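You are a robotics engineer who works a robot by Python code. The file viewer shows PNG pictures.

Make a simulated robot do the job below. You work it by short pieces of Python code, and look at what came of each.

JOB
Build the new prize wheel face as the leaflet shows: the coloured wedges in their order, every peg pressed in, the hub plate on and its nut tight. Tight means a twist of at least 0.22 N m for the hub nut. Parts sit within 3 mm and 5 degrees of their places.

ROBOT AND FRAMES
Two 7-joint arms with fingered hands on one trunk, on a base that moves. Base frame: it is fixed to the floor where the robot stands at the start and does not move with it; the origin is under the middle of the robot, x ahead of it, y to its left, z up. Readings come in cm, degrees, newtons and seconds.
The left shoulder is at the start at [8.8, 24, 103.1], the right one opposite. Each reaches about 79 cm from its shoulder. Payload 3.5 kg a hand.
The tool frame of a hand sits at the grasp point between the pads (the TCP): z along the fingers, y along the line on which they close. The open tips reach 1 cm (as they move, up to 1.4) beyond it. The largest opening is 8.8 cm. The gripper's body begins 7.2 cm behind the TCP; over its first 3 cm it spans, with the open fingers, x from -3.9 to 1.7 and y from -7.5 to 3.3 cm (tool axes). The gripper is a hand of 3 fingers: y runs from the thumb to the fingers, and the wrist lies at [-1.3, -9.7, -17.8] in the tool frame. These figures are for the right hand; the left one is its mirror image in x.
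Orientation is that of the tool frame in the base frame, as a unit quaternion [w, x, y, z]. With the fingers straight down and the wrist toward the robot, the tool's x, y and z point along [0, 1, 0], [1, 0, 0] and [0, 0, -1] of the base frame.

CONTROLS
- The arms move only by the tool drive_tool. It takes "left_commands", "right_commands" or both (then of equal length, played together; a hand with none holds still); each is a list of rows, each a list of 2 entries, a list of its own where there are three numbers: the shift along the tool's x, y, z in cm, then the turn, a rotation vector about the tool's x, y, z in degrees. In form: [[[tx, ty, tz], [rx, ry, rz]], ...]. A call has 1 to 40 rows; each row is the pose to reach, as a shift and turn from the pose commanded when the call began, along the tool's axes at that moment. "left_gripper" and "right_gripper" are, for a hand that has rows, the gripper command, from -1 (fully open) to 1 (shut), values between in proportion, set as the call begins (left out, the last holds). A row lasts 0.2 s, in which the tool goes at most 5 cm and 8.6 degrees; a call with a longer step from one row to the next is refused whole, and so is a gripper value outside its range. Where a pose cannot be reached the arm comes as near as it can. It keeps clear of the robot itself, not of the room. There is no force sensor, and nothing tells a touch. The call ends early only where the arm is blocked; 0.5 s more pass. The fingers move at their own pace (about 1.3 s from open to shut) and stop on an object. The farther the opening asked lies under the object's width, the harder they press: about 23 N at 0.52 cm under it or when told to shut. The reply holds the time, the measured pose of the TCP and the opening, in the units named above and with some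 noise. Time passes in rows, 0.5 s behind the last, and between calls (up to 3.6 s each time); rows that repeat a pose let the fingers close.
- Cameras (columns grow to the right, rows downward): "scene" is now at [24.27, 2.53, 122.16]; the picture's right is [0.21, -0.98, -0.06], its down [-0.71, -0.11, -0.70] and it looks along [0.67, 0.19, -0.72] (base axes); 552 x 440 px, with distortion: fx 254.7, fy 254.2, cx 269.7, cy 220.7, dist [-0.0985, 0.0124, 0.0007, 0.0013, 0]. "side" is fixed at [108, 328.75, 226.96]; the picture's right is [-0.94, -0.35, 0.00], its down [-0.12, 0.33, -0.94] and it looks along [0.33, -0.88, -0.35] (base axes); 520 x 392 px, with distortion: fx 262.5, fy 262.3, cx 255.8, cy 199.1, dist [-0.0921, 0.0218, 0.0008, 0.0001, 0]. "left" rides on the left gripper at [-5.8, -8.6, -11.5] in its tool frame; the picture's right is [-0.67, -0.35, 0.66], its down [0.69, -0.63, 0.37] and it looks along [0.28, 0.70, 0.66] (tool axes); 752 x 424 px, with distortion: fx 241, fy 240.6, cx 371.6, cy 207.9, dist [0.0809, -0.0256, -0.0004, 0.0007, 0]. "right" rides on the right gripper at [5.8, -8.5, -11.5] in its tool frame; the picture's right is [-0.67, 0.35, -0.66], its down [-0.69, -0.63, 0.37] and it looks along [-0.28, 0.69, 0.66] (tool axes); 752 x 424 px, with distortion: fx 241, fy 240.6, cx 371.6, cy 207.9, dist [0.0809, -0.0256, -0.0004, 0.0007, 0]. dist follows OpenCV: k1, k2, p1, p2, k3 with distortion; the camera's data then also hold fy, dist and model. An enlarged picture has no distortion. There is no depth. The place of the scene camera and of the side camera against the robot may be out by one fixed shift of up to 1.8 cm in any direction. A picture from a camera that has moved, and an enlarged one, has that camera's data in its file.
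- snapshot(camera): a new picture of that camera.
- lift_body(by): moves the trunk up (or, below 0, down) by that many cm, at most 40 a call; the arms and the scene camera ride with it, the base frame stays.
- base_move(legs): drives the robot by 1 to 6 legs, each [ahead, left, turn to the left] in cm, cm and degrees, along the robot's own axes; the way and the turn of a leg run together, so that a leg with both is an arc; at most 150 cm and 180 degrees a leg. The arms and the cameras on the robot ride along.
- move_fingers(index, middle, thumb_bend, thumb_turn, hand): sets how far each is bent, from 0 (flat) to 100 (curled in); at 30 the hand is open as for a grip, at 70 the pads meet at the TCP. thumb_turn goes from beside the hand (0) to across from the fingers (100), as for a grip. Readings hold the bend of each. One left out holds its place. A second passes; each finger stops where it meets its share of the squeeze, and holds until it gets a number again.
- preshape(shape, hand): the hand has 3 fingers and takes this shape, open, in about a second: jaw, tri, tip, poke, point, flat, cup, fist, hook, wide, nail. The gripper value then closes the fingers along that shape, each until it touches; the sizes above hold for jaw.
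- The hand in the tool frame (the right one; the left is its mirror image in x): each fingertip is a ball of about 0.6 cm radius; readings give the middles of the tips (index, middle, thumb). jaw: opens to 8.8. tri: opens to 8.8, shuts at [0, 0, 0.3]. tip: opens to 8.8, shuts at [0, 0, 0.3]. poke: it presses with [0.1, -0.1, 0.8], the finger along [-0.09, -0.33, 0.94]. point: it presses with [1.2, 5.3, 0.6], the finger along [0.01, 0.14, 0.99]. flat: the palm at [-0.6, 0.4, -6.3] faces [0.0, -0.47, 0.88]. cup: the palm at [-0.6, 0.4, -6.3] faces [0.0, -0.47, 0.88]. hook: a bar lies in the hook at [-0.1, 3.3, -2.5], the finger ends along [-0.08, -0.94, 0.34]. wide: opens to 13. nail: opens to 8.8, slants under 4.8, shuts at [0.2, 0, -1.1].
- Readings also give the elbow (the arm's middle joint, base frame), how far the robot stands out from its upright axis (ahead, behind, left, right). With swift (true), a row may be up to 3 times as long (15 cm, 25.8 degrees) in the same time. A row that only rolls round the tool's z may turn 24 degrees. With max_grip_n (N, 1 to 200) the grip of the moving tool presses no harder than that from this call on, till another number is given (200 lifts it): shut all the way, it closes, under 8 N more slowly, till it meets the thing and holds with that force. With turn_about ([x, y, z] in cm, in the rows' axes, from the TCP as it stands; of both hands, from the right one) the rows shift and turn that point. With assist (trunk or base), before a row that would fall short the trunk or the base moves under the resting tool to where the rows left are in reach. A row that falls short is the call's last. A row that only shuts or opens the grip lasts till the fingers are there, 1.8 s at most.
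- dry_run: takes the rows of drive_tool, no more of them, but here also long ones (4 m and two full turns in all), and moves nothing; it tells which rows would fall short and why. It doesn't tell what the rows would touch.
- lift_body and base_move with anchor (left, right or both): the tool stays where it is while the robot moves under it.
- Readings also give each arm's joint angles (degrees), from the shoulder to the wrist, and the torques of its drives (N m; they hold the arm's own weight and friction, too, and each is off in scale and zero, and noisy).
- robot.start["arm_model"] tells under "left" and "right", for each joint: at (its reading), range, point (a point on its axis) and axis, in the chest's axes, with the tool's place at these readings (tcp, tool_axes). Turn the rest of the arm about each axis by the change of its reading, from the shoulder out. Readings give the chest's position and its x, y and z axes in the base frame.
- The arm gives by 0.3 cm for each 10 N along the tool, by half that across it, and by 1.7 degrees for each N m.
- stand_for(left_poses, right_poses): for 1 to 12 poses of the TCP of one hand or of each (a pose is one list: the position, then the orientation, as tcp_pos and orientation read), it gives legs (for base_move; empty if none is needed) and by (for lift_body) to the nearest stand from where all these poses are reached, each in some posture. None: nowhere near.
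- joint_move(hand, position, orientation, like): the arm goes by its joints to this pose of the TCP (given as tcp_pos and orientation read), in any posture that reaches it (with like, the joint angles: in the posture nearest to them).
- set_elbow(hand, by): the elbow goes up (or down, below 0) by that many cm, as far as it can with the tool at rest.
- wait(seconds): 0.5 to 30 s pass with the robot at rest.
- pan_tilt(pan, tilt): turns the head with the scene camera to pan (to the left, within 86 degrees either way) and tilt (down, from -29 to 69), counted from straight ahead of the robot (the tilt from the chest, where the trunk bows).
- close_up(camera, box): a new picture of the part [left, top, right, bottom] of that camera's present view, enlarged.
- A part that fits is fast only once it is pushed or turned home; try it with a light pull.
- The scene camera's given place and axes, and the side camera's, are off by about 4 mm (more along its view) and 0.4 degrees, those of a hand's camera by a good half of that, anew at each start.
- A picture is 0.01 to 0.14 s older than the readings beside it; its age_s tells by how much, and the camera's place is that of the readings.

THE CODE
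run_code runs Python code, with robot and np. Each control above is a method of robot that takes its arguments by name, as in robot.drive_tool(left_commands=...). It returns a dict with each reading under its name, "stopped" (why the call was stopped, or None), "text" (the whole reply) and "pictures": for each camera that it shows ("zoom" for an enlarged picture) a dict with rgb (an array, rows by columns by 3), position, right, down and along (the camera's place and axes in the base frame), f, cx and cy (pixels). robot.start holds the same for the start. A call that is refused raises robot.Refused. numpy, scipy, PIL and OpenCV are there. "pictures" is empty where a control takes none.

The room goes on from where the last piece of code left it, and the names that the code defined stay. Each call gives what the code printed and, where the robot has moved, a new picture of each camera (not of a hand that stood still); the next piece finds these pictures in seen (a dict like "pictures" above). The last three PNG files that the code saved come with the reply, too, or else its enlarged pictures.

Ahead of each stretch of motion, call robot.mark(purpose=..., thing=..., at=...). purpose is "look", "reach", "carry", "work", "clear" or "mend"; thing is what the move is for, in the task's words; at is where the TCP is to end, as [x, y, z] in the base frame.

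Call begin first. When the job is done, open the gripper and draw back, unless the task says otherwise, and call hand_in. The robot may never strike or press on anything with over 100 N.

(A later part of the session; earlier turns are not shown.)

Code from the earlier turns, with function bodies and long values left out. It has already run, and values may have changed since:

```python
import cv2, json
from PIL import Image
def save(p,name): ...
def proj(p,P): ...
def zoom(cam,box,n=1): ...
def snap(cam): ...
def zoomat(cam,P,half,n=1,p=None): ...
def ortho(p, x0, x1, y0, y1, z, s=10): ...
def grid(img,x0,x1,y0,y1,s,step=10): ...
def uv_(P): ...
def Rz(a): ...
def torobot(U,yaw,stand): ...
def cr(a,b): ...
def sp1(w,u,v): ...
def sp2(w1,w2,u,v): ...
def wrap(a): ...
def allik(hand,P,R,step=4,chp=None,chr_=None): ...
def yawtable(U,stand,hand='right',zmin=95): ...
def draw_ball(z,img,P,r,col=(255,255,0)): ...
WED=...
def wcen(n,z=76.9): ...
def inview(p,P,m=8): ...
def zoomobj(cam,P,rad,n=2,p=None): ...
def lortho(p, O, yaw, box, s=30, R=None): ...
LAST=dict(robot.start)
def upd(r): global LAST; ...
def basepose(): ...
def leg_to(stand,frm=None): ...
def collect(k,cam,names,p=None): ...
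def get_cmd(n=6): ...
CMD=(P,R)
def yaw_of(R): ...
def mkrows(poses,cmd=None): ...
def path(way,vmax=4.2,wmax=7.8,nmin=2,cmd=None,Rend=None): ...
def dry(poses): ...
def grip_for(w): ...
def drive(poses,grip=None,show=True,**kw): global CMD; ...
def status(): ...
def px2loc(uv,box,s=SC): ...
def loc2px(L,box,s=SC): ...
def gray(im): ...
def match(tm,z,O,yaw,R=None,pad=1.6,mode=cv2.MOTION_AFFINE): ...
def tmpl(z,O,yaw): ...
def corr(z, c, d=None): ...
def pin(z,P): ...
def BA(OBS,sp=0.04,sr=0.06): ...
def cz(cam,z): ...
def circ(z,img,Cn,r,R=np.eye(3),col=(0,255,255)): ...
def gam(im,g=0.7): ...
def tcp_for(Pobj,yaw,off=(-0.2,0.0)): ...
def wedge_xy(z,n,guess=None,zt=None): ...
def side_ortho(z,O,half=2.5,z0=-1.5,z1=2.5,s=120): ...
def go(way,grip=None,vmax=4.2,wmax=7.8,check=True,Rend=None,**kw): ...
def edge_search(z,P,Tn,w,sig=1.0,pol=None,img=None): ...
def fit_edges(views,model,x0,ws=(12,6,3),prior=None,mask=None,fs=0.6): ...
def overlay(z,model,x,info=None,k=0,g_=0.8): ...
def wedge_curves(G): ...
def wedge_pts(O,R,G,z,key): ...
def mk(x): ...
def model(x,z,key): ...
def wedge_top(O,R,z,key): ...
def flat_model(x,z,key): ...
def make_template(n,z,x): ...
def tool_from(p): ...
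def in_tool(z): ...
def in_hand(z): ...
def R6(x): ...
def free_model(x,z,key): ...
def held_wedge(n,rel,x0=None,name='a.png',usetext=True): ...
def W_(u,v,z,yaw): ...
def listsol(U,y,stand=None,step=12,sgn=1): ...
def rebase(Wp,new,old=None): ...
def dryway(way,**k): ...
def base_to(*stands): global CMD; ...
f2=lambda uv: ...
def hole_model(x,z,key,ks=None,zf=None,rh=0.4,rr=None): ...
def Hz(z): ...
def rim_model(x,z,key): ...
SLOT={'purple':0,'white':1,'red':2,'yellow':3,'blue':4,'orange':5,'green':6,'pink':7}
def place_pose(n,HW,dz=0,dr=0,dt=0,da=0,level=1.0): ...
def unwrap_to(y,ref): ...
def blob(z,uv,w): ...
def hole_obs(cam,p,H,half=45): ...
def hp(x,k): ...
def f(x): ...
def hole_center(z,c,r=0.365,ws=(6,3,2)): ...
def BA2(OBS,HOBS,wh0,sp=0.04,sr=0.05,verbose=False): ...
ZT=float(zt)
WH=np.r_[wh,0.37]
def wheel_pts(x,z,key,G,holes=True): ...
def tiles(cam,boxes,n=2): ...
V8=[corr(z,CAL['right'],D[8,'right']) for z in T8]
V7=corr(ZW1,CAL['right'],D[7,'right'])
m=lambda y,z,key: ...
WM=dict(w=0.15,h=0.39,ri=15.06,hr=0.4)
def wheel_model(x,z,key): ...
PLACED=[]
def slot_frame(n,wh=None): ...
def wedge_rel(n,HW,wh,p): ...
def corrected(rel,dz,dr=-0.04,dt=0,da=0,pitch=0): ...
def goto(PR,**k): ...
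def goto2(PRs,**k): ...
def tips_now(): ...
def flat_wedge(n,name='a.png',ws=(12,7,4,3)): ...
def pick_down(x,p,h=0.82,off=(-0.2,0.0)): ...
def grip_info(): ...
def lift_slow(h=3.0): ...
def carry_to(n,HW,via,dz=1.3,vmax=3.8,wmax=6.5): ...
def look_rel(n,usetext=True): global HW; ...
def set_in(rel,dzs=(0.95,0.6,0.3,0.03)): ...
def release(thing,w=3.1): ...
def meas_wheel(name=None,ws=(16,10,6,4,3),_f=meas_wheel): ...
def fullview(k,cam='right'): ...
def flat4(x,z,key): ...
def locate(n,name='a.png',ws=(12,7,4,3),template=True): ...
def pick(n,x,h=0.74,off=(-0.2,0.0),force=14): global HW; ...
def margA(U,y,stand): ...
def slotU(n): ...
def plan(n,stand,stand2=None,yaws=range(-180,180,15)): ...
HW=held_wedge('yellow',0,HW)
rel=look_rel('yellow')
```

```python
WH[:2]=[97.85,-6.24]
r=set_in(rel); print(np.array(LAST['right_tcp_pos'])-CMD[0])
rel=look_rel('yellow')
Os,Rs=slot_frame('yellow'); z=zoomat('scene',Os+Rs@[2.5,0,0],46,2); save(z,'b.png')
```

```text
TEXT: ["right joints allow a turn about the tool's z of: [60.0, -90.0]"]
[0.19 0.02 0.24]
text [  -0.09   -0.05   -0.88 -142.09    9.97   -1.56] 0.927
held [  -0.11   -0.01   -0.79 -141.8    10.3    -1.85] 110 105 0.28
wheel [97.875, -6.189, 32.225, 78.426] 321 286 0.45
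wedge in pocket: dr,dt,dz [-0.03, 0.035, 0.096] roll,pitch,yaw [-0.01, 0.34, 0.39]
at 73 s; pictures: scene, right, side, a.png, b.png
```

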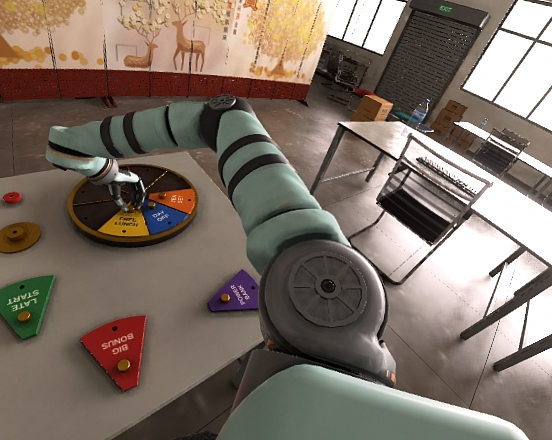

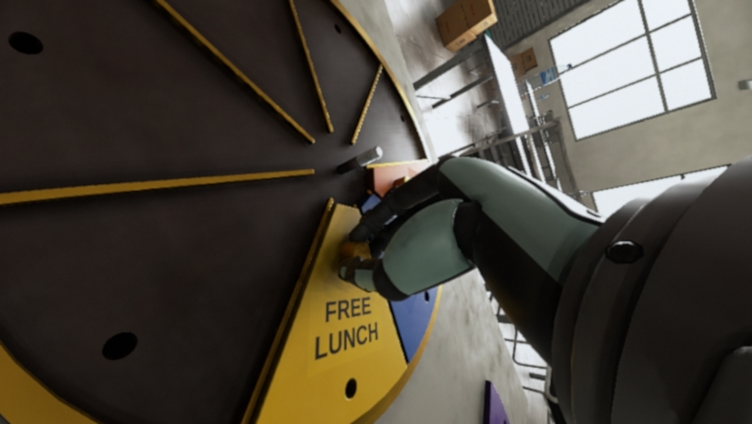

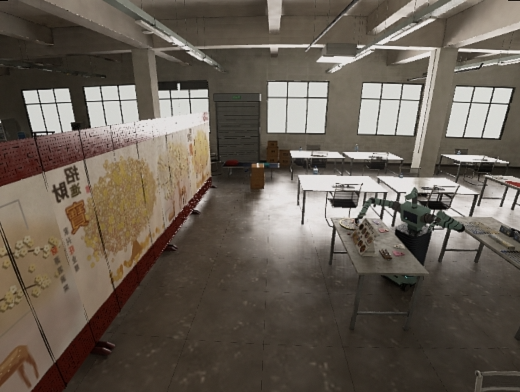

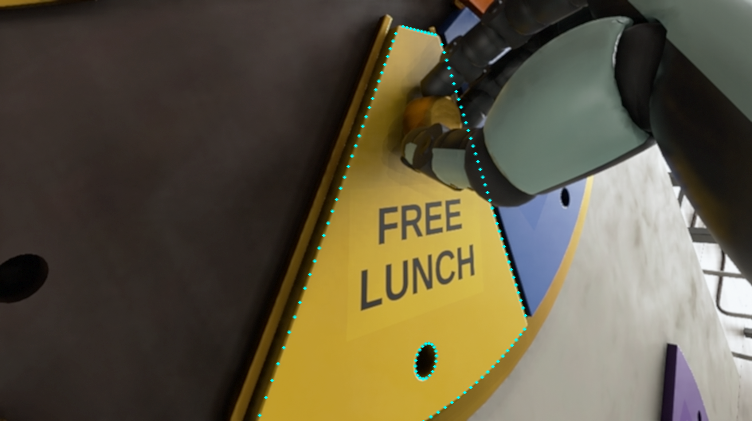

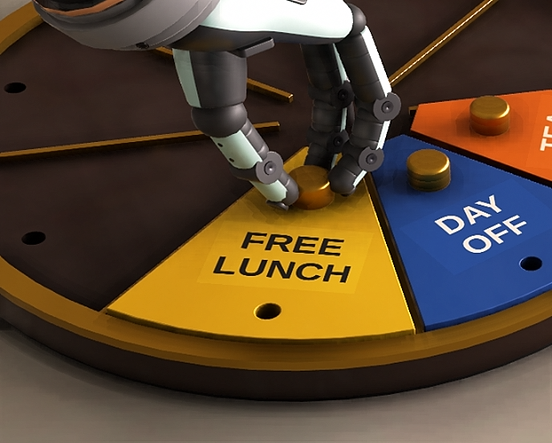

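```python
r=release('yellow wedge',2.6); PLACED.append('yellow')
HWx=held_wedge('yellow',0,HW,'a.png'); wh,p=meas_wheel(); rel=wedge_rel('yellow',HWx,wh,p)
def test(way,label='',vmax=7,wmax=14):
    ps=path(way,vmax=vmax,wmax=wmax); d=dry(ps[:40])
    import re
    m=re.search(r'row (\d+):',d); where=''
    if m: P,R=ps[int(m.group(1))-1]; where='at %s yaw %.0f'%(uv_(P).round(),yaw_of(R)-18)
    print(label,len(ps),d[:170],where)
P=CMD[0]; y=yaw_of(CMD[1]); up=(P[0],P[1],P[2]+3.5,y)
U=uv_(WED['red'][:2]); Us,as_=slotU('red')
for yy in (-165,-180):
    test([up,W_(70,-26,86,-110),W_(U[0],U[1],81,yy),W_(U[0],U[1],77.9,yy),W_(U[0],U[1],84,yy),W_(70,-24,86,yy+55),W_(Us[0],Us[1],84,yy+108.4),W_(Us[0],Us[1],80,yy+108.4)],yy)
```

```text
TEXT: ["right joints allow a turn about the tool's z of: [60.0, -90.0]"]
z 80.02 cmd 79.79 w 2.92 [[0.38, 2.16, 0.3], [-0.87, 1.9, 0.26], [0.01, -2.01, 0.17]] [56.0, 58.0, 58.0, 100.0]
text [  -0.07   -0.07   -0.86 -142.17   10.05   -1.7 ] 0.879
held [  -0.1    -0.03   -0.79 -141.85   10.34   -1.88] 113 106 0.26
wheel [97.872, -6.193, 32.221, 78.439] 304 280 0.45
wedge in pocket: dr,dt,dz [-0.038, 0.041, 0.094] roll,pitch,yaw [-0.01, 0.35, 0.37]
-165 19 every row is in reach 
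-180 20 every row is in reach
at 74 s; pictures: scene, right, side, a.png
```

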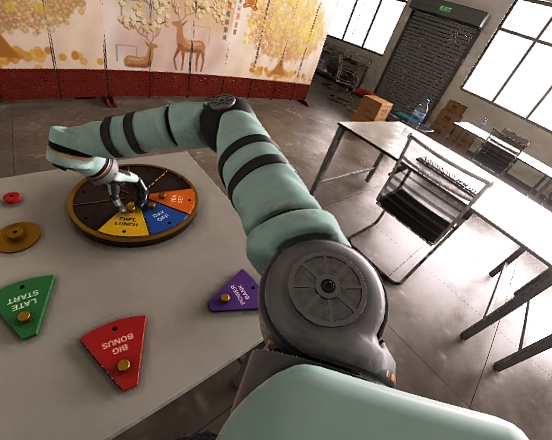

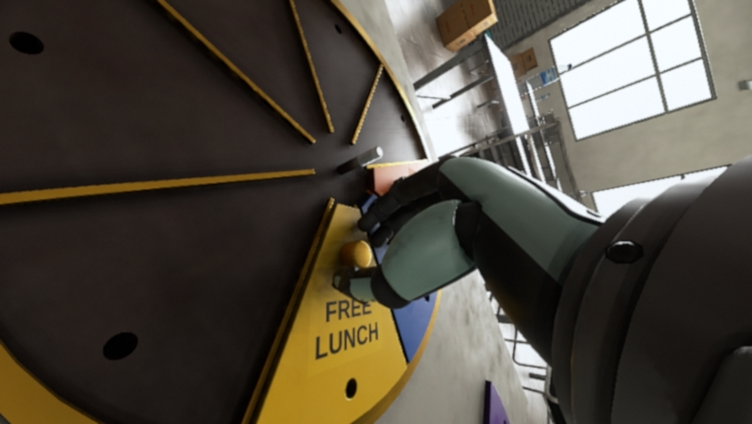

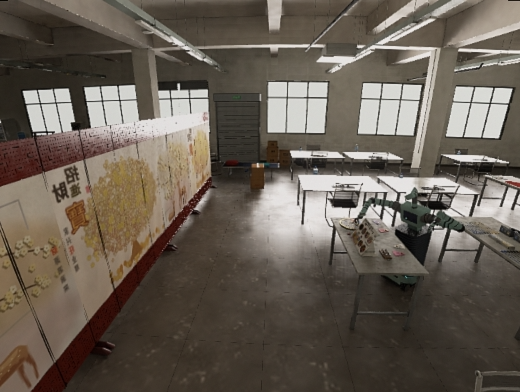

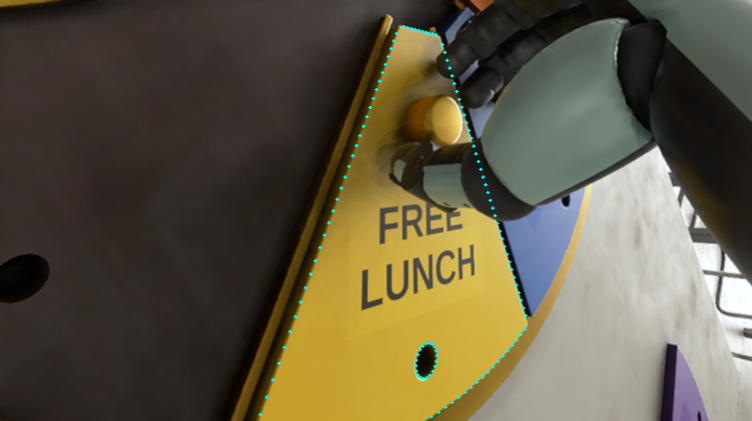

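```python
def approach(n,yaw_t,via):
    g=tcp_for(WED[n],yaw_t+18); robot.mark(purpose='reach',thing=n+' wedge',at=[float(g[0]),float(g[1]),77.9])
    P=CMD[0]; y=yaw_of(CMD[1])
    return go([(P[0],P[1],P[2]+3.5,y)]+via+[(*g,84,yaw_t+18),(*g,80.8,yaw_t+18)],grip=grip_for(3.1))
WED['red']=(55.4,-2.2,13.8)
r=approach('red',-172,[W_(70,-26,86,-115)])
x,z=locate('red',ws=(20,12,7,4,3))
```

```text
TEXT: ["right joints allow a turn about the tool's z of: [70.0, -130.0]"]
meas-cmd [-0.02  0.21  0.02] [-0.41 -0.01  0.15]
t 77.8 tcp [55.47 -2.17 80.82] uv [ 52.08 -19.2 ] yaw(base) -153.9 w 3.21 base [ 15.51 -21.13  29.6 ] elbow [ 65. -45.  97.] chest z 104.57 
 q [64.9, 63.8, -51.2, 127.4, -102.1, 110.9, 61.6] tq [10.75, 3.55, 6.36, 1.84, 0.51, 0.08, 0.1] 
 tips [[0.44, 2.17, 0.3], [-0.86, 2.19, 0.32], [0.05, -2.23, 0.21]] [56.0, 56.0, 55.0, 100.0]
red [55.84 -2.92 11.64 77.05] 100 88 0.45
at 78 s; pictures: scene, right, side, a.png
```

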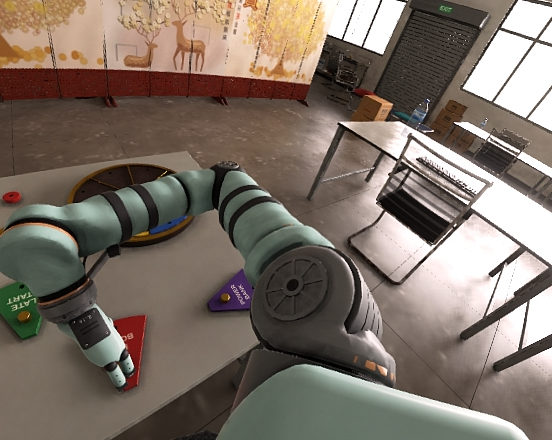

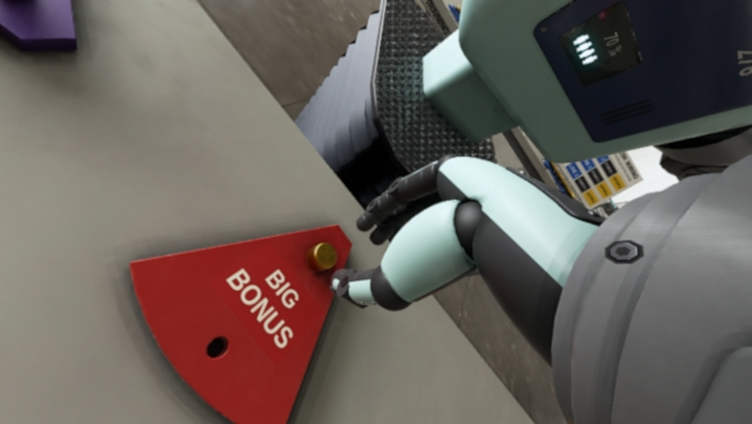

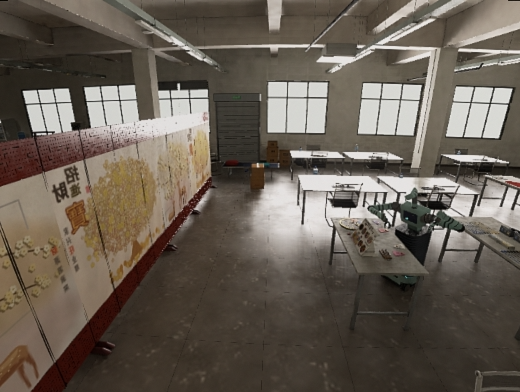

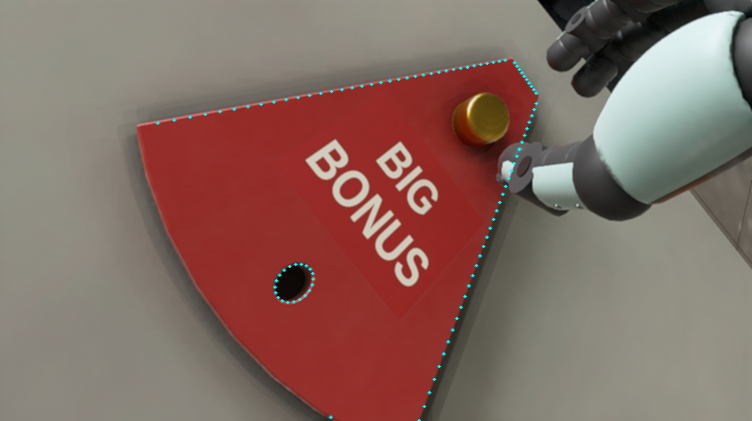

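```python
def pick(n,x,h=0.74,off=(-0.2,0.0),force=16):
    global HW
    Pt,Rt=tool_from(snap('right')); y=yaw_of(CMD[1]); g=tcp_for(x,y,off)
    tgt=CMD[0]+np.array([g[0],g[1],x[3]+h])-Pt
    go([(tgt[0],tgt[1],tgt[2]+1.7,y),(*tgt,y)],vmax=1.3,check=False,show=False); grip_info()
    drive([CMD],grip=1,max_grip_n=force,show=False); grip_info()
    if LAST['right_grip_width']>1.45 or LAST['right_grip_width']<0.6: print('grip doubtful, not lifting'); return False
    Os,_=slot_frame(n); robot.mark(purpose='carry',thing=n+' wedge',at=[float(Os[0]),float(Os[1]),80.0])
    lift_slow(); grip_info()
    HW=np.array([-0.1,-0.17,-0.85,wrap(x[2]-y),0,0]); return LAST['right_grip_width']>0.5
if pick('red',x):
    HW=held_wedge('red',0,HW)
    y=yaw_of(CMD[1])-18
    r=carry_to('red',HW,[W_(58,-19.5,85.5,y+8),W_(73,-23,86.5,y+58)])
    rel=look_rel('red')
```

```text
TEXT: ["right joints allow a turn about the tool's z of: [70.0, -130.0]"]
z 77.71 cmd 77.73 w 3.18 [[0.49, 2.12, 0.35], [-0.86, 2.19, 0.32], [0.05, -2.23, 0.21]] [56.0, 56.0, 55.0, 100.0]
TEXT: ["right joints allow a turn about the tool's z of: [70.0, -130.0]"]
z 77.73 cmd 77.73 w 2.01 [[0.53, 1.41, 0.46], [-0.92, 1.4, 0.31], [0.05, -1.65, 0.21]] [61.0, 63.0, 60.0, 100.0]
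grip doubtful, not lifting
at 80 s; pictures: scene, right, side
```

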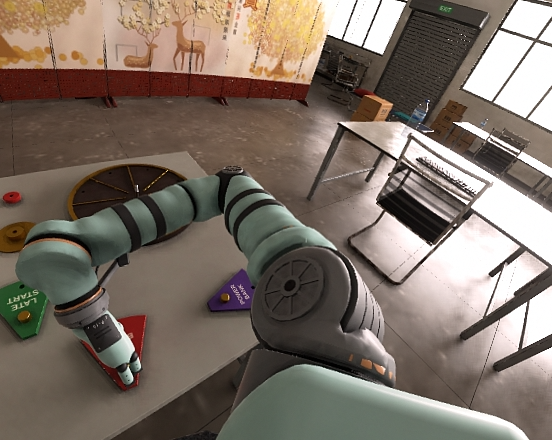

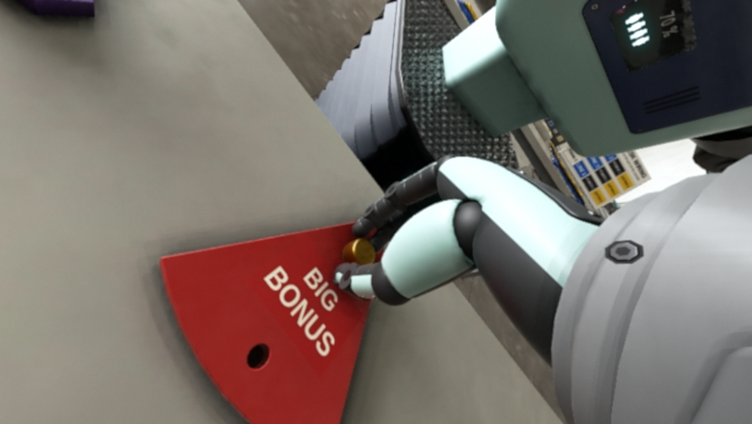

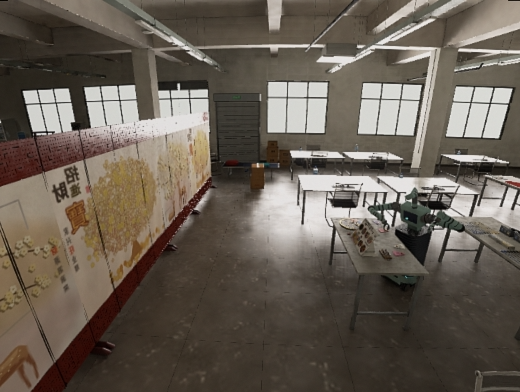

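```python
print(tips_now())
z=zoom('right',[270,205,440,305],2); save(z,'a.png')
```

```text
[[ 0.49  1.43  0.43]
 [-0.94  1.4   0.33]
 [-0.07 -1.74  0.23]]
at 80 s; pictures: scene, side, a.png
```

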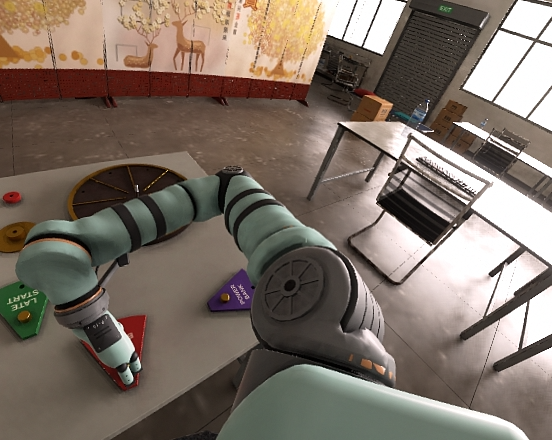

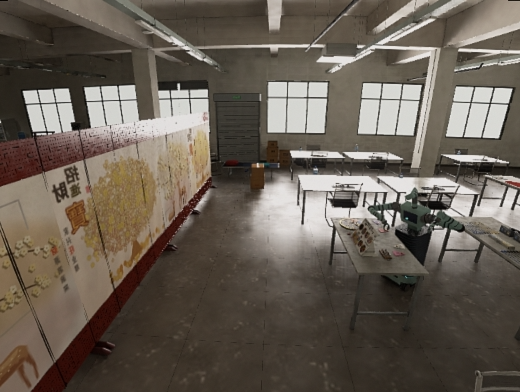

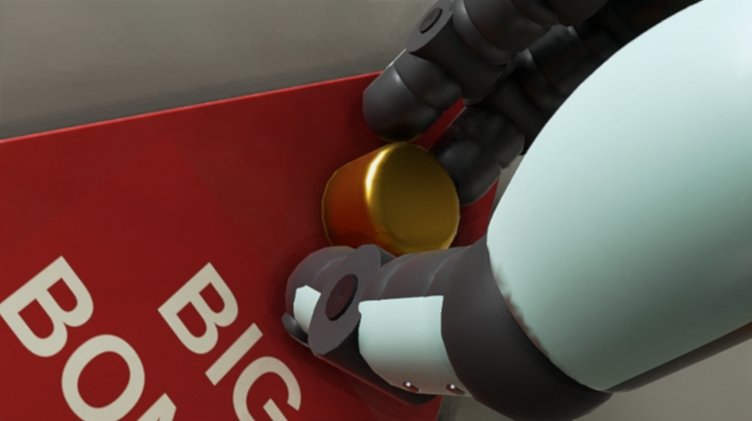

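```python
P,R=CMD; r=drive([(P+[0,0,0.2],R)]*3,grip=1,max_grip_n=16,show=False); grip_info()
z=zoom('right',[270,205,440,305],2); save(z,'a.png')
```

```text
TEXT: ["right joints allow a turn about the tool's z of: [70.0, -130.0]"]
z 77.92 cmd 77.93 w 1.1 [[0.37, 0.83, 0.3], [-0.97, 1.1, 0.27], [-0.08, -1.29, 0.18]] [70.0, 66.0, 64.0, 100.0]
at 81 s; pictures: scene, right, side, a.png
```

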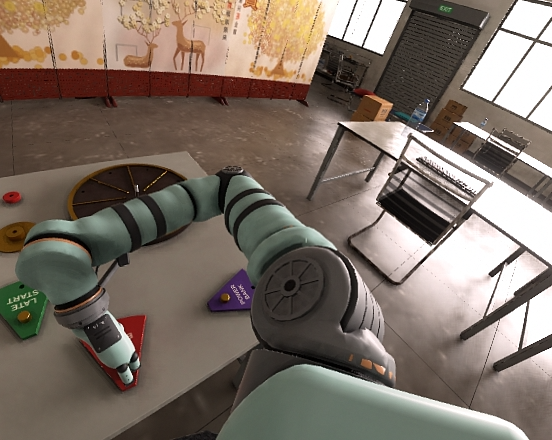

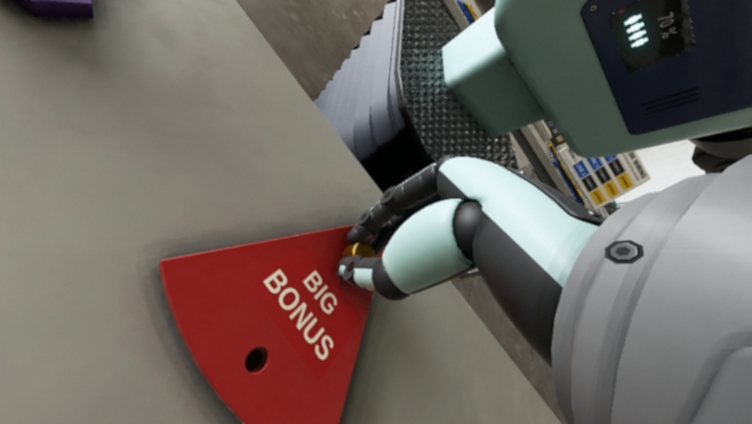

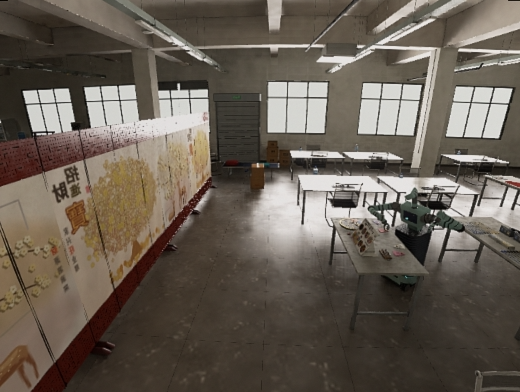

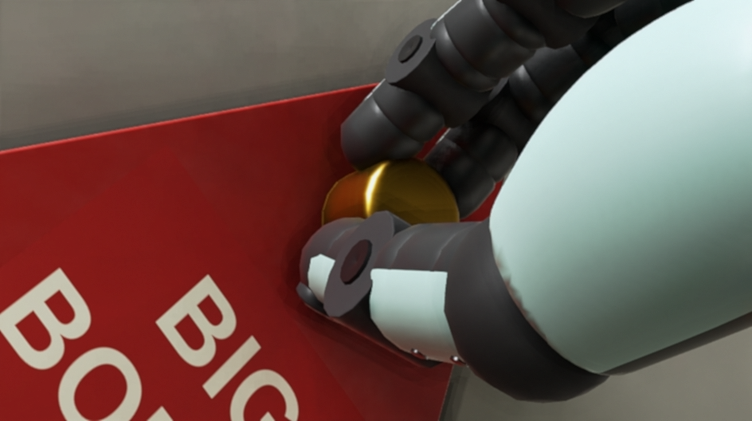

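```python
def lift(n):
    global HW
    Os,_=slot_frame(n); robot.mark(purpose='carry',thing=n+' wedge',at=[float(Os[0]),float(Os[1]),80.0])
    lift_slow(); grip_info()
    HW=np.array([-0.1,-0.17,-0.85,wrap(WED[n][2]-yaw_of(CMD[1])),0,0]); return LAST['right_grip_width']>0.5
if lift('red'):
    HW=held_wedge('red',0,HW)
    y=yaw_of(CMD[1])-18
    r=carry_to('red',HW,[W_(58,-19.5,85.5,y+8),W_(73,-23,86.5,y+58)])
    rel=look_rel('red')
```

```text
TEXT: ["right joints allow a turn about the tool's z of: [60.0, -120.0]"]
z 81.02 cmd 80.93 w 0.98 [[0.6, 0.76, 0.31], [-0.9, 1.01, 0.27], [0.1, -1.26, 0.25]] [70.0, 67.0, 63.0, 100.0]
text [ -0.1   -0.37  -0.78 164.16   1.11  -0.97] 0.999
held [ -0.11  -0.34  -0.78 164.11   0.6   -1.1 ] 90 76 0.4
TEXT: ["right joints allow a turn about the tool's z of: [60.0, -90.0]"]
meas-cmd [-0.03  0.05 -0.02] [-0.14 -0.15  0.16]
t 87.2 tcp [94.7  -0.54 81.15] uv [ 89.9  -29.78] yaw(base) -41.7 w 0.97 base [ 15.51 -21.13  29.6 ] elbow [ 67. -42. 110.] chest z 104.5 
 q [104.9, 70.8, -106.6, 80.0, -135.3, 101.2, -88.1] tq [15.13, 2.57, 6.22, -2.19, -0.24, -0.16, 0.15] 
 tips [[0.5, 0.56, 0.24], [-0.97, 1.04, 0.28], [0.04, -1.23, 0.21]] [70.0, 66.0, 64.0, 100.0]
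text [ -0.08  -0.49  -0.8  162.95   0.37  -1.26] 0.991
held [ -0.08  -0.44  -0.72 163.06   1.52  -1.63] 83 67 0.51
wheel [97.764, -6.318, 32.35, 78.355] 234 204 0.45
wedge in pocket: dr,dt,dz [-0.002, -0.043, 1.419] roll,pitch,yaw [-0.98, 0.61, -1.14]
at 87 s; pictures: scene, right, side, a.png
```

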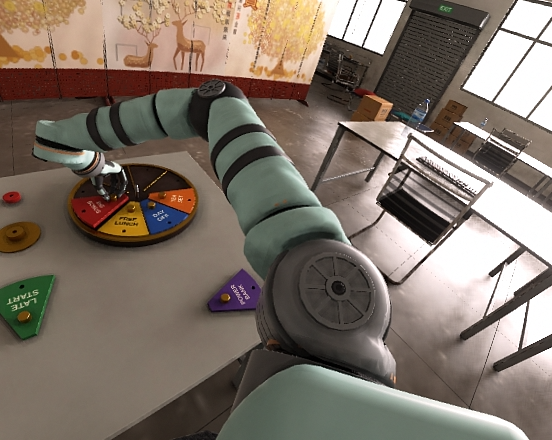

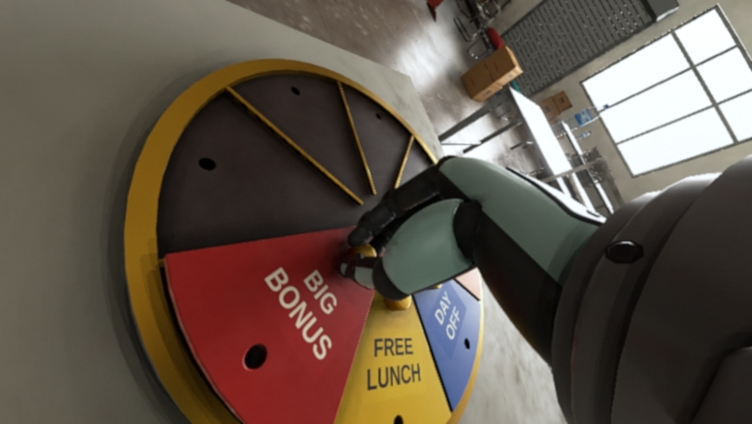

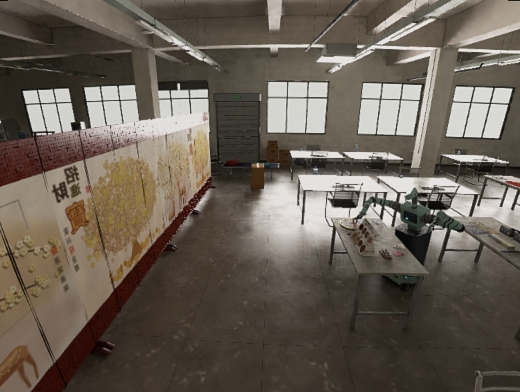

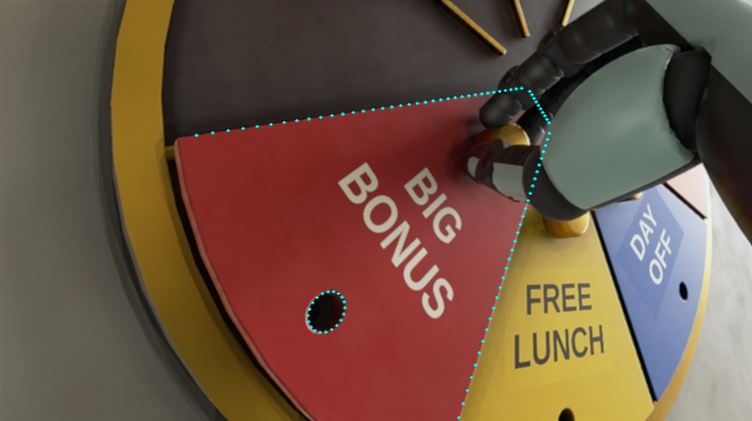

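```python
r=set_in(rel); print(np.array(LAST['right_tcp_pos'])-CMD[0])
rel=look_rel('red')
Os,Rs=slot_frame('red'); z=zoomat('scene',Os+Rs@[2.5,0,0],46,2); save(z,'b.png')
```

```text
TEXT: ["right joints allow a turn about the tool's z of: [60.0, -90.0]"]
[0.13 0.08 0.12]
text [ -0.08  -0.49  -0.78 162.87   0.06  -0.61] 0.99
held [ -0.1   -0.47  -0.71 162.77  -0.03  -0.43] 84 68 0.47
wheel [97.828, -6.303, 32.667, 78.348] 262 190 0.7
wedge in pocket: dr,dt,dz [-0.0, -0.051, 0.135] roll,pitch,yaw [1.77, -0.88, -0.41]
at 88 s; pictures: scene, right, side, a.png, b.png
```

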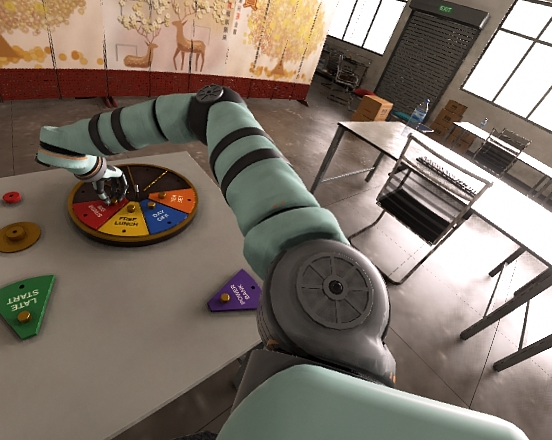

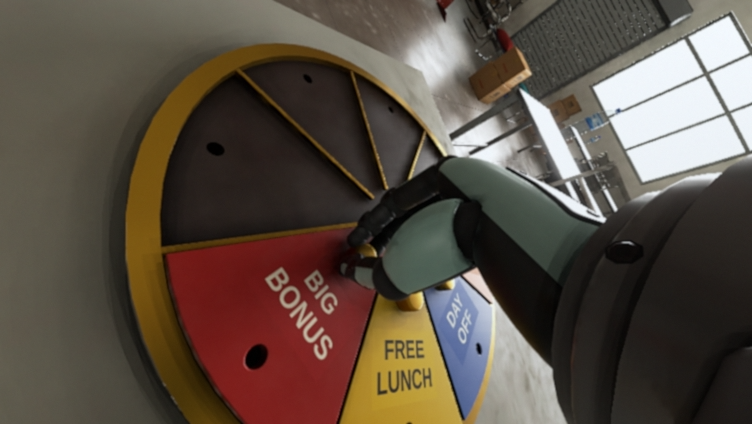

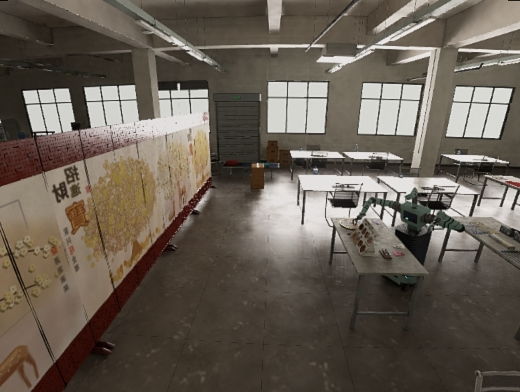

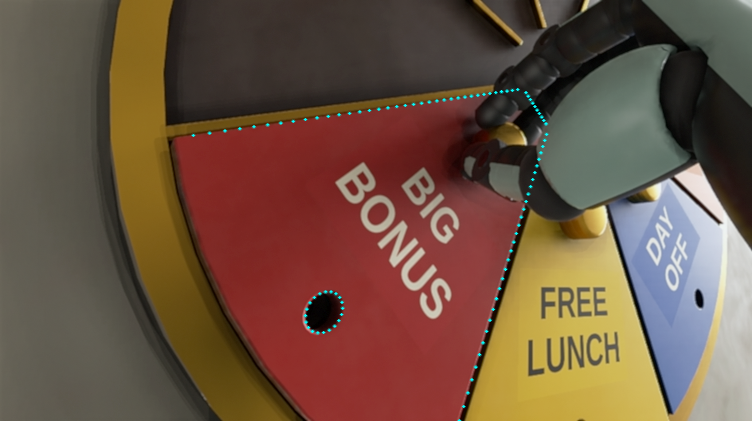

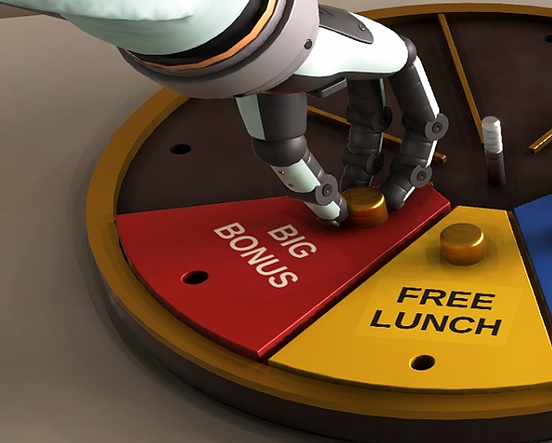

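```python
def wheel2(x,z,key,G=None,filled=None):
    G=G or WM; filled=FILLED if filled is None else filled
    c=np.array([x[0],x[1],x[3]]); P=[];Tn=[]; cam=np.array(z['position'])-c
    a=np.radians(np.arange(0,360,2.5)); N=np.c_[np.cos(a),np.sin(a),0*a]; Tt=np.c_[-N[:,1],N[:,0],0*a]
    if key is None: key=([np.sign((Rz(x[2]+22.5+45*k).T@cam)[1]) for k in range(8)],(N@cam)-G['ro'])
    for k in range(8):
        if k in filled or (k+1)%8 in filled: continue
        R=Rz(x[2]+22.5+45*k); s=np.linspace(3.0,14.5,24); sg=-key[0][k]
        P.append(c+np.c_[s,0*s+sg*G['w'],0*s+G['h']]@R.T); Tn.append(np.tile(R[:,0],(24,1)))
    far=key[1]<-0.5; near=key[1]>3
    P.append(c+N[far]*G['ro']+[0,0,G['hr']]); Tn.append(Tt[far])
    P.append(c+N[near]*G['ro']); Tn.append(Tt[near])
    b=np.linspace(0,2*np.pi,12,endpoint=False)
    for k in (0,1,2,3,5,6,7):
        if k in filled: continue
        P.append(c+Rz(x[2]+45*k)@[13.495,0,0]+0.38*np.c_[np.cos(b),np.sin(b),0*b]); Tn.append(np.c_[-np.sin(b),np.cos(b),0*b])
    return np.vstack(P),np.vstack(Tn),key
WM['ro']=16.05
m=lambda y,z,key: wheel2(y[:4],z,key,{**WM,'ro':y[4],'hr':y[5]},[])
y,info=fit_edges(V8+[V7],m,[97.674,-6.234,32.199,78.387,16.05,0.4],ws=(8,5,3)); print(y.round(3).tolist(),info['n'],info['inl'],info['rms'])
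WM['ro'],WM['hr']=y[4],y[5]
def meas_wheel(name=None,ws=(14,8,5,3),cur=None):
    global FILLED
    FILLED=[SLOT[n] for n in PLACED+([cur] if cur else [])]
    p=snap('right'); pc=cz('right',p); P=wheel2(WH,pc,None)[0]
    uv=np.array([proj(pc,q) for q in P[::2] if inview(pc,q)]); uv=uv[uv[:,0]<520]
    V=[]
    for u0 in (0,150,300):
        for v0 in (0,100,200,300):
            if ((uv[:,0]>u0+20)&(uv[:,0]<u0+180)&(uv[:,1]>v0+10)&(uv[:,1]<v0+114)).sum()>=3: V.append(cz('right',zoom('right',(u0,v0,u0+220,v0+124),2)))
    y,info=fit_edges(V,wheel2,WH[:4],ws=ws,prior=lambda y:(y-WH[:4])/[0.1,0.1,0.02,0.05])
    print('wheel',y.round(3).tolist(),info['n'],info['inl'],round(info['rms'],2))
    if name: Image.fromarray(overlay(cz('right',zoom('right',(0,0,752,424))),wheel2,y)).save(name)
    return y,p
def look_rel(n,usetext=True,name=None):
    global HW
    HW=held_wedge(n,0,HW,'a.png',usetext=usetext); wh,p=meas_wheel(name,cur=n); return wedge_rel(n,HW,wh,p)
rel=look_rel('red',name='b.png')
z=zoomat('scene',Os+Rs@[7,4,0],46,4); Image.fromarray(cv2.resize(gam(z['rgb'])[200:420,120:420],None,fx=3,fy=3,interpolation=cv2.INTER_CUBIC)).save('c.png')
```

```text
[97.672, -6.235, 32.205, 78.381, 15.97, 0.504] 595 467 0.44234570054983835
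text [ -0.08  -0.5   -0.78 162.85   0.02  -0.65] 0.991
held [ -0.1   -0.48  -0.71 162.72  -0.01  -0.48] 83 64 0.48
wheel [97.835, -6.233, 32.211, 78.319] 253 239 0.37
wedge in pocket: dr,dt,dz [-0.057, 0.052, 0.165] roll,pitch,yaw [1.73, -0.83, -0.0]
at 88 s; pictures: a.png, b.png, c.png
```

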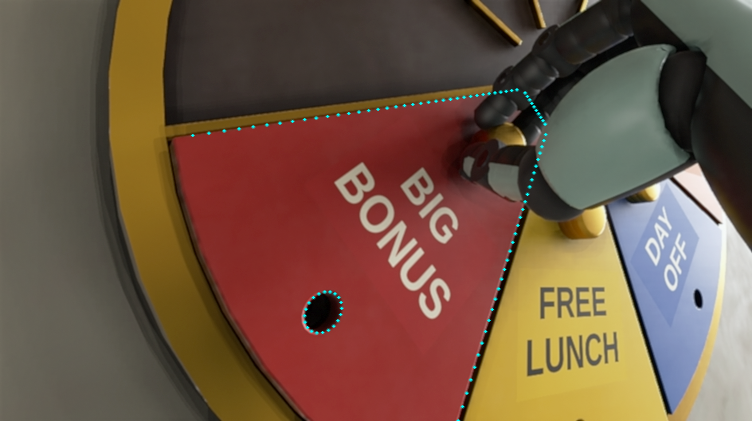

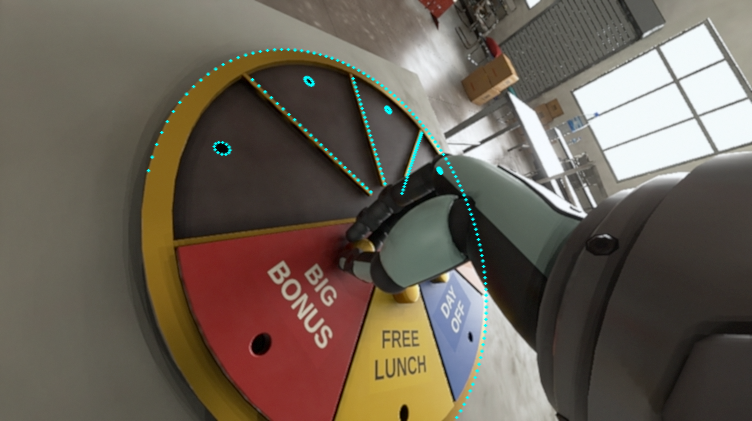

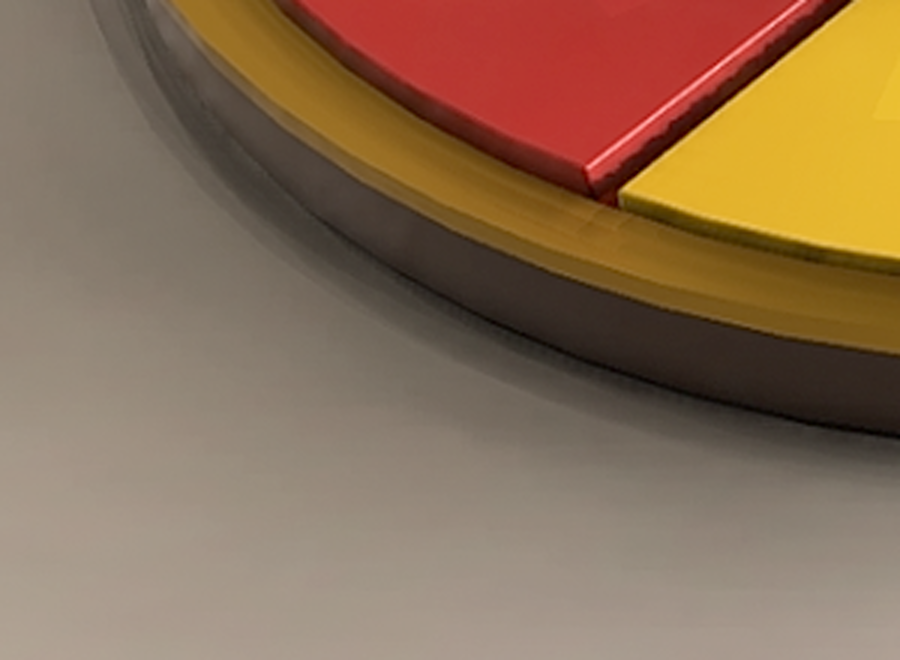

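```python
r=drive([corrected(rel,0.14,dt=-0.03),corrected(rel,0.06,dt=-0.03)],show=False); print(np.array(LAST['right_tcp_pos'])-CMD[0])
rel=look_rel('red')
z=zoomat('scene',Os+Rs@[7,4,0],46,4); Image.fromarray(cv2.resize(gam(z['rgb'])[150:370,120:420],None,fx=2,fy=2,interpolation=cv2.INTER_CUBIC)).save('c.png')
```

```text
TEXT: ["right joints allow a turn about the tool's z of: [60.0, -90.0]"]
[0.09 0.05 0.19]
text [ -0.08  -0.52  -0.74 162.99   0.03  -0.56] 0.991
held [ -0.09  -0.48  -0.66 163.02  -0.17  -0.43] 84 74 0.38
wheel [97.811, -6.242, 32.161, 78.257] 269 254 0.35
wedge in pocket: dr,dt,dz [-0.058, 0.024, 0.081] roll,pitch,yaw [0.13, -0.22, 0.29]
at 89 s; pictures: scene, side, a.png, c.png
```

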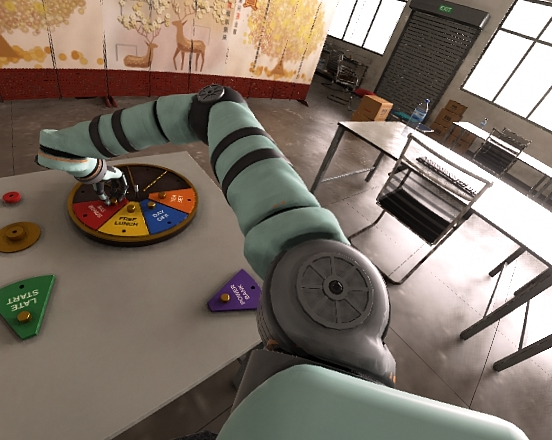

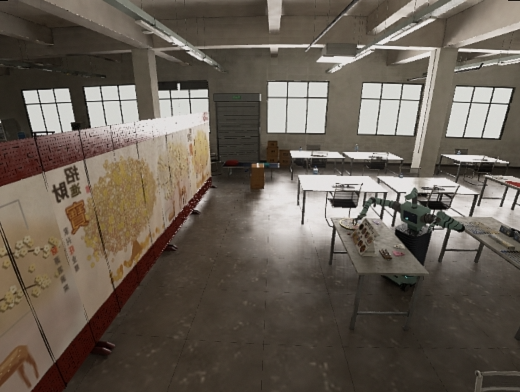

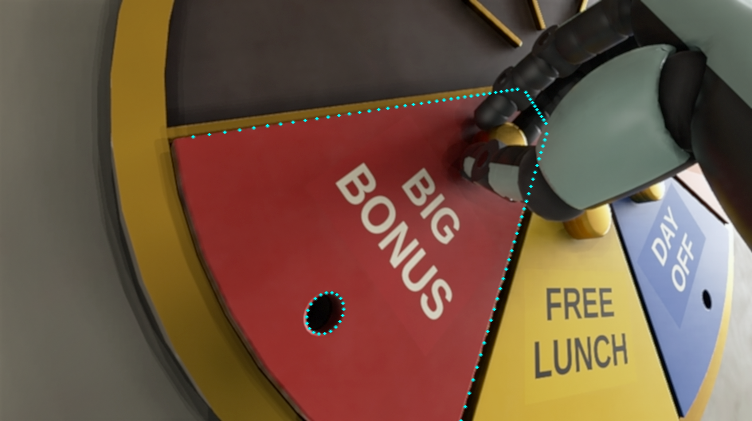

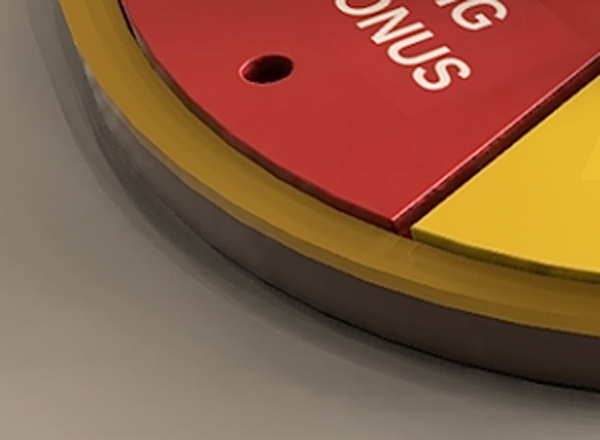

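```python
r=release('red wedge',2.7); PLACED.append('red')
P=CMD[0]; y=yaw_of(CMD[1]); up=(P[0],P[1],P[2]+3.5,y)
WED['purple']=(64.7,-21.9,-74)
SR=(16.4,-43.3,45)
def cyc(n,yy,mid):
    U=uv_(WED[n][:2]); Us,as_=slotU(n); rot=wrap(as_-(WED[n][2]-18))
    return [W_(U[0],U[1],84,yy),W_(U[0],U[1],77.9,yy),W_(U[0],U[1],84,yy),W_(*mid,86,yy+rot/2),W_(Us[0],Us[1],84,yy+rot),W_(Us[0],Us[1],80,yy+rot),W_(Us[0],Us[1],84,yy+rot)]
pre=[up,W_(62,-26,86,-118)]
for yy in (-110,-122):
    test(pre+[rebase(w,SR) for w in cyc('purple',yy,(76,-32))],'purple %d'%yy)
for yy in (-5,-14):
    test(pre+[rebase(w,SR) for w in [W_(76,-32,86,-60)]+cyc('green',yy,(80,-26))],'green %d'%yy)
```

```text
TEXT: ["right joints allow a turn about the tool's z of: [60.0, -90.0]"]
z 79.8 cmd 79.68 w 3.05 [[0.42, 2.17, 0.29], [-0.91, 2.23, 0.33], [-0.01, -2.19, 0.31]] [57.0, 54.0, 57.0, 100.0]
purple -110 18 every row is in reach 
purple -122 18 every row is in reach 
green -5 23 every row is in reach 
green -14 22 every row is in reach
at 90 s; pictures: scene, right, side
```

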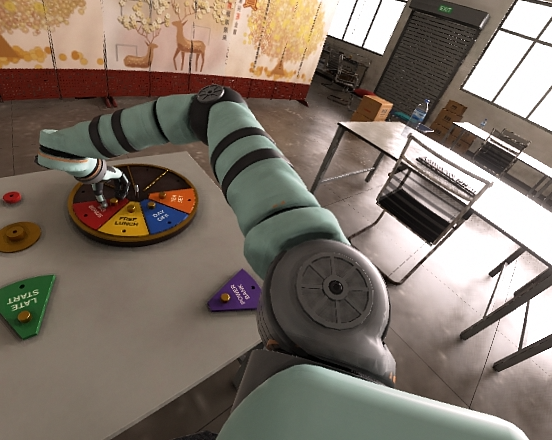

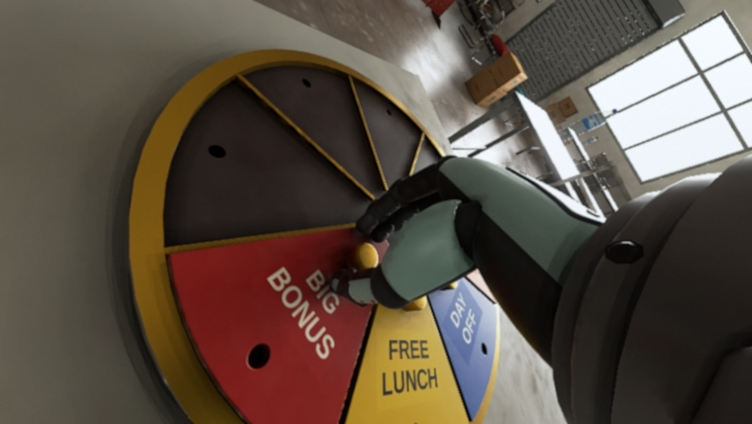

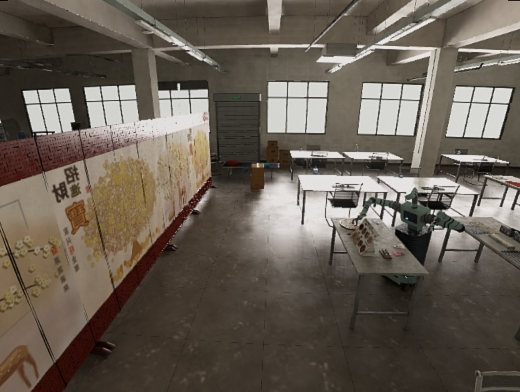

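```python
robot.mark(purpose='reach',thing='purple wedge',at=[64.7,-21.9,77.9])
r=go(pre,show=False)
r=base_to(SR); status()
pc=cz('right',snap('right')); bx=(56,74,-34,-14)
Image.fromarray(grid(ortho(cz('right',zoomobj('right',wcen('purple',ZT),8,2)),*bx,ZT,25),*bx,25,2)).save('b.png')
x,z=locate('purple',ws=(24,14,7,4,3))
```

```text
TEXT: ["right joints allow a turn about the tool's z of: [160.0, -60.0]"]
[] cmd [ 70.47 -14.55  86.04] meas-cmd [-0.09  0.01 -0.05] base [ 16.65 -43.25  45.  ] w 2.71
t 95.2 tcp [ 70.38 -14.54  85.99] uv [ 62.44 -35.58] yaw(base) -84.6 w 2.71 base [ 16.65 -43.25  45.  ] elbow [ 71. -53. 110.] chest z 104.19 
 q [101.9, 76.6, -86.3, 122.9, -114.7, 136.0, -15.1] tq [12.41, 1.67, 6.18, -0.46, 0.26, 0.4, 0.13] 
 tips [[0.55, 2.03, 0.34], [-0.95, 1.96, 0.31], [0.0, -1.95, 0.18]] [57.0, 59.0, 57.0, 100.0]
purple [ 64.47 -21.59 -76.96  77.55] 51 42 0.39
at 95 s; pictures: scene, right, left, side, b.png, a.png
```

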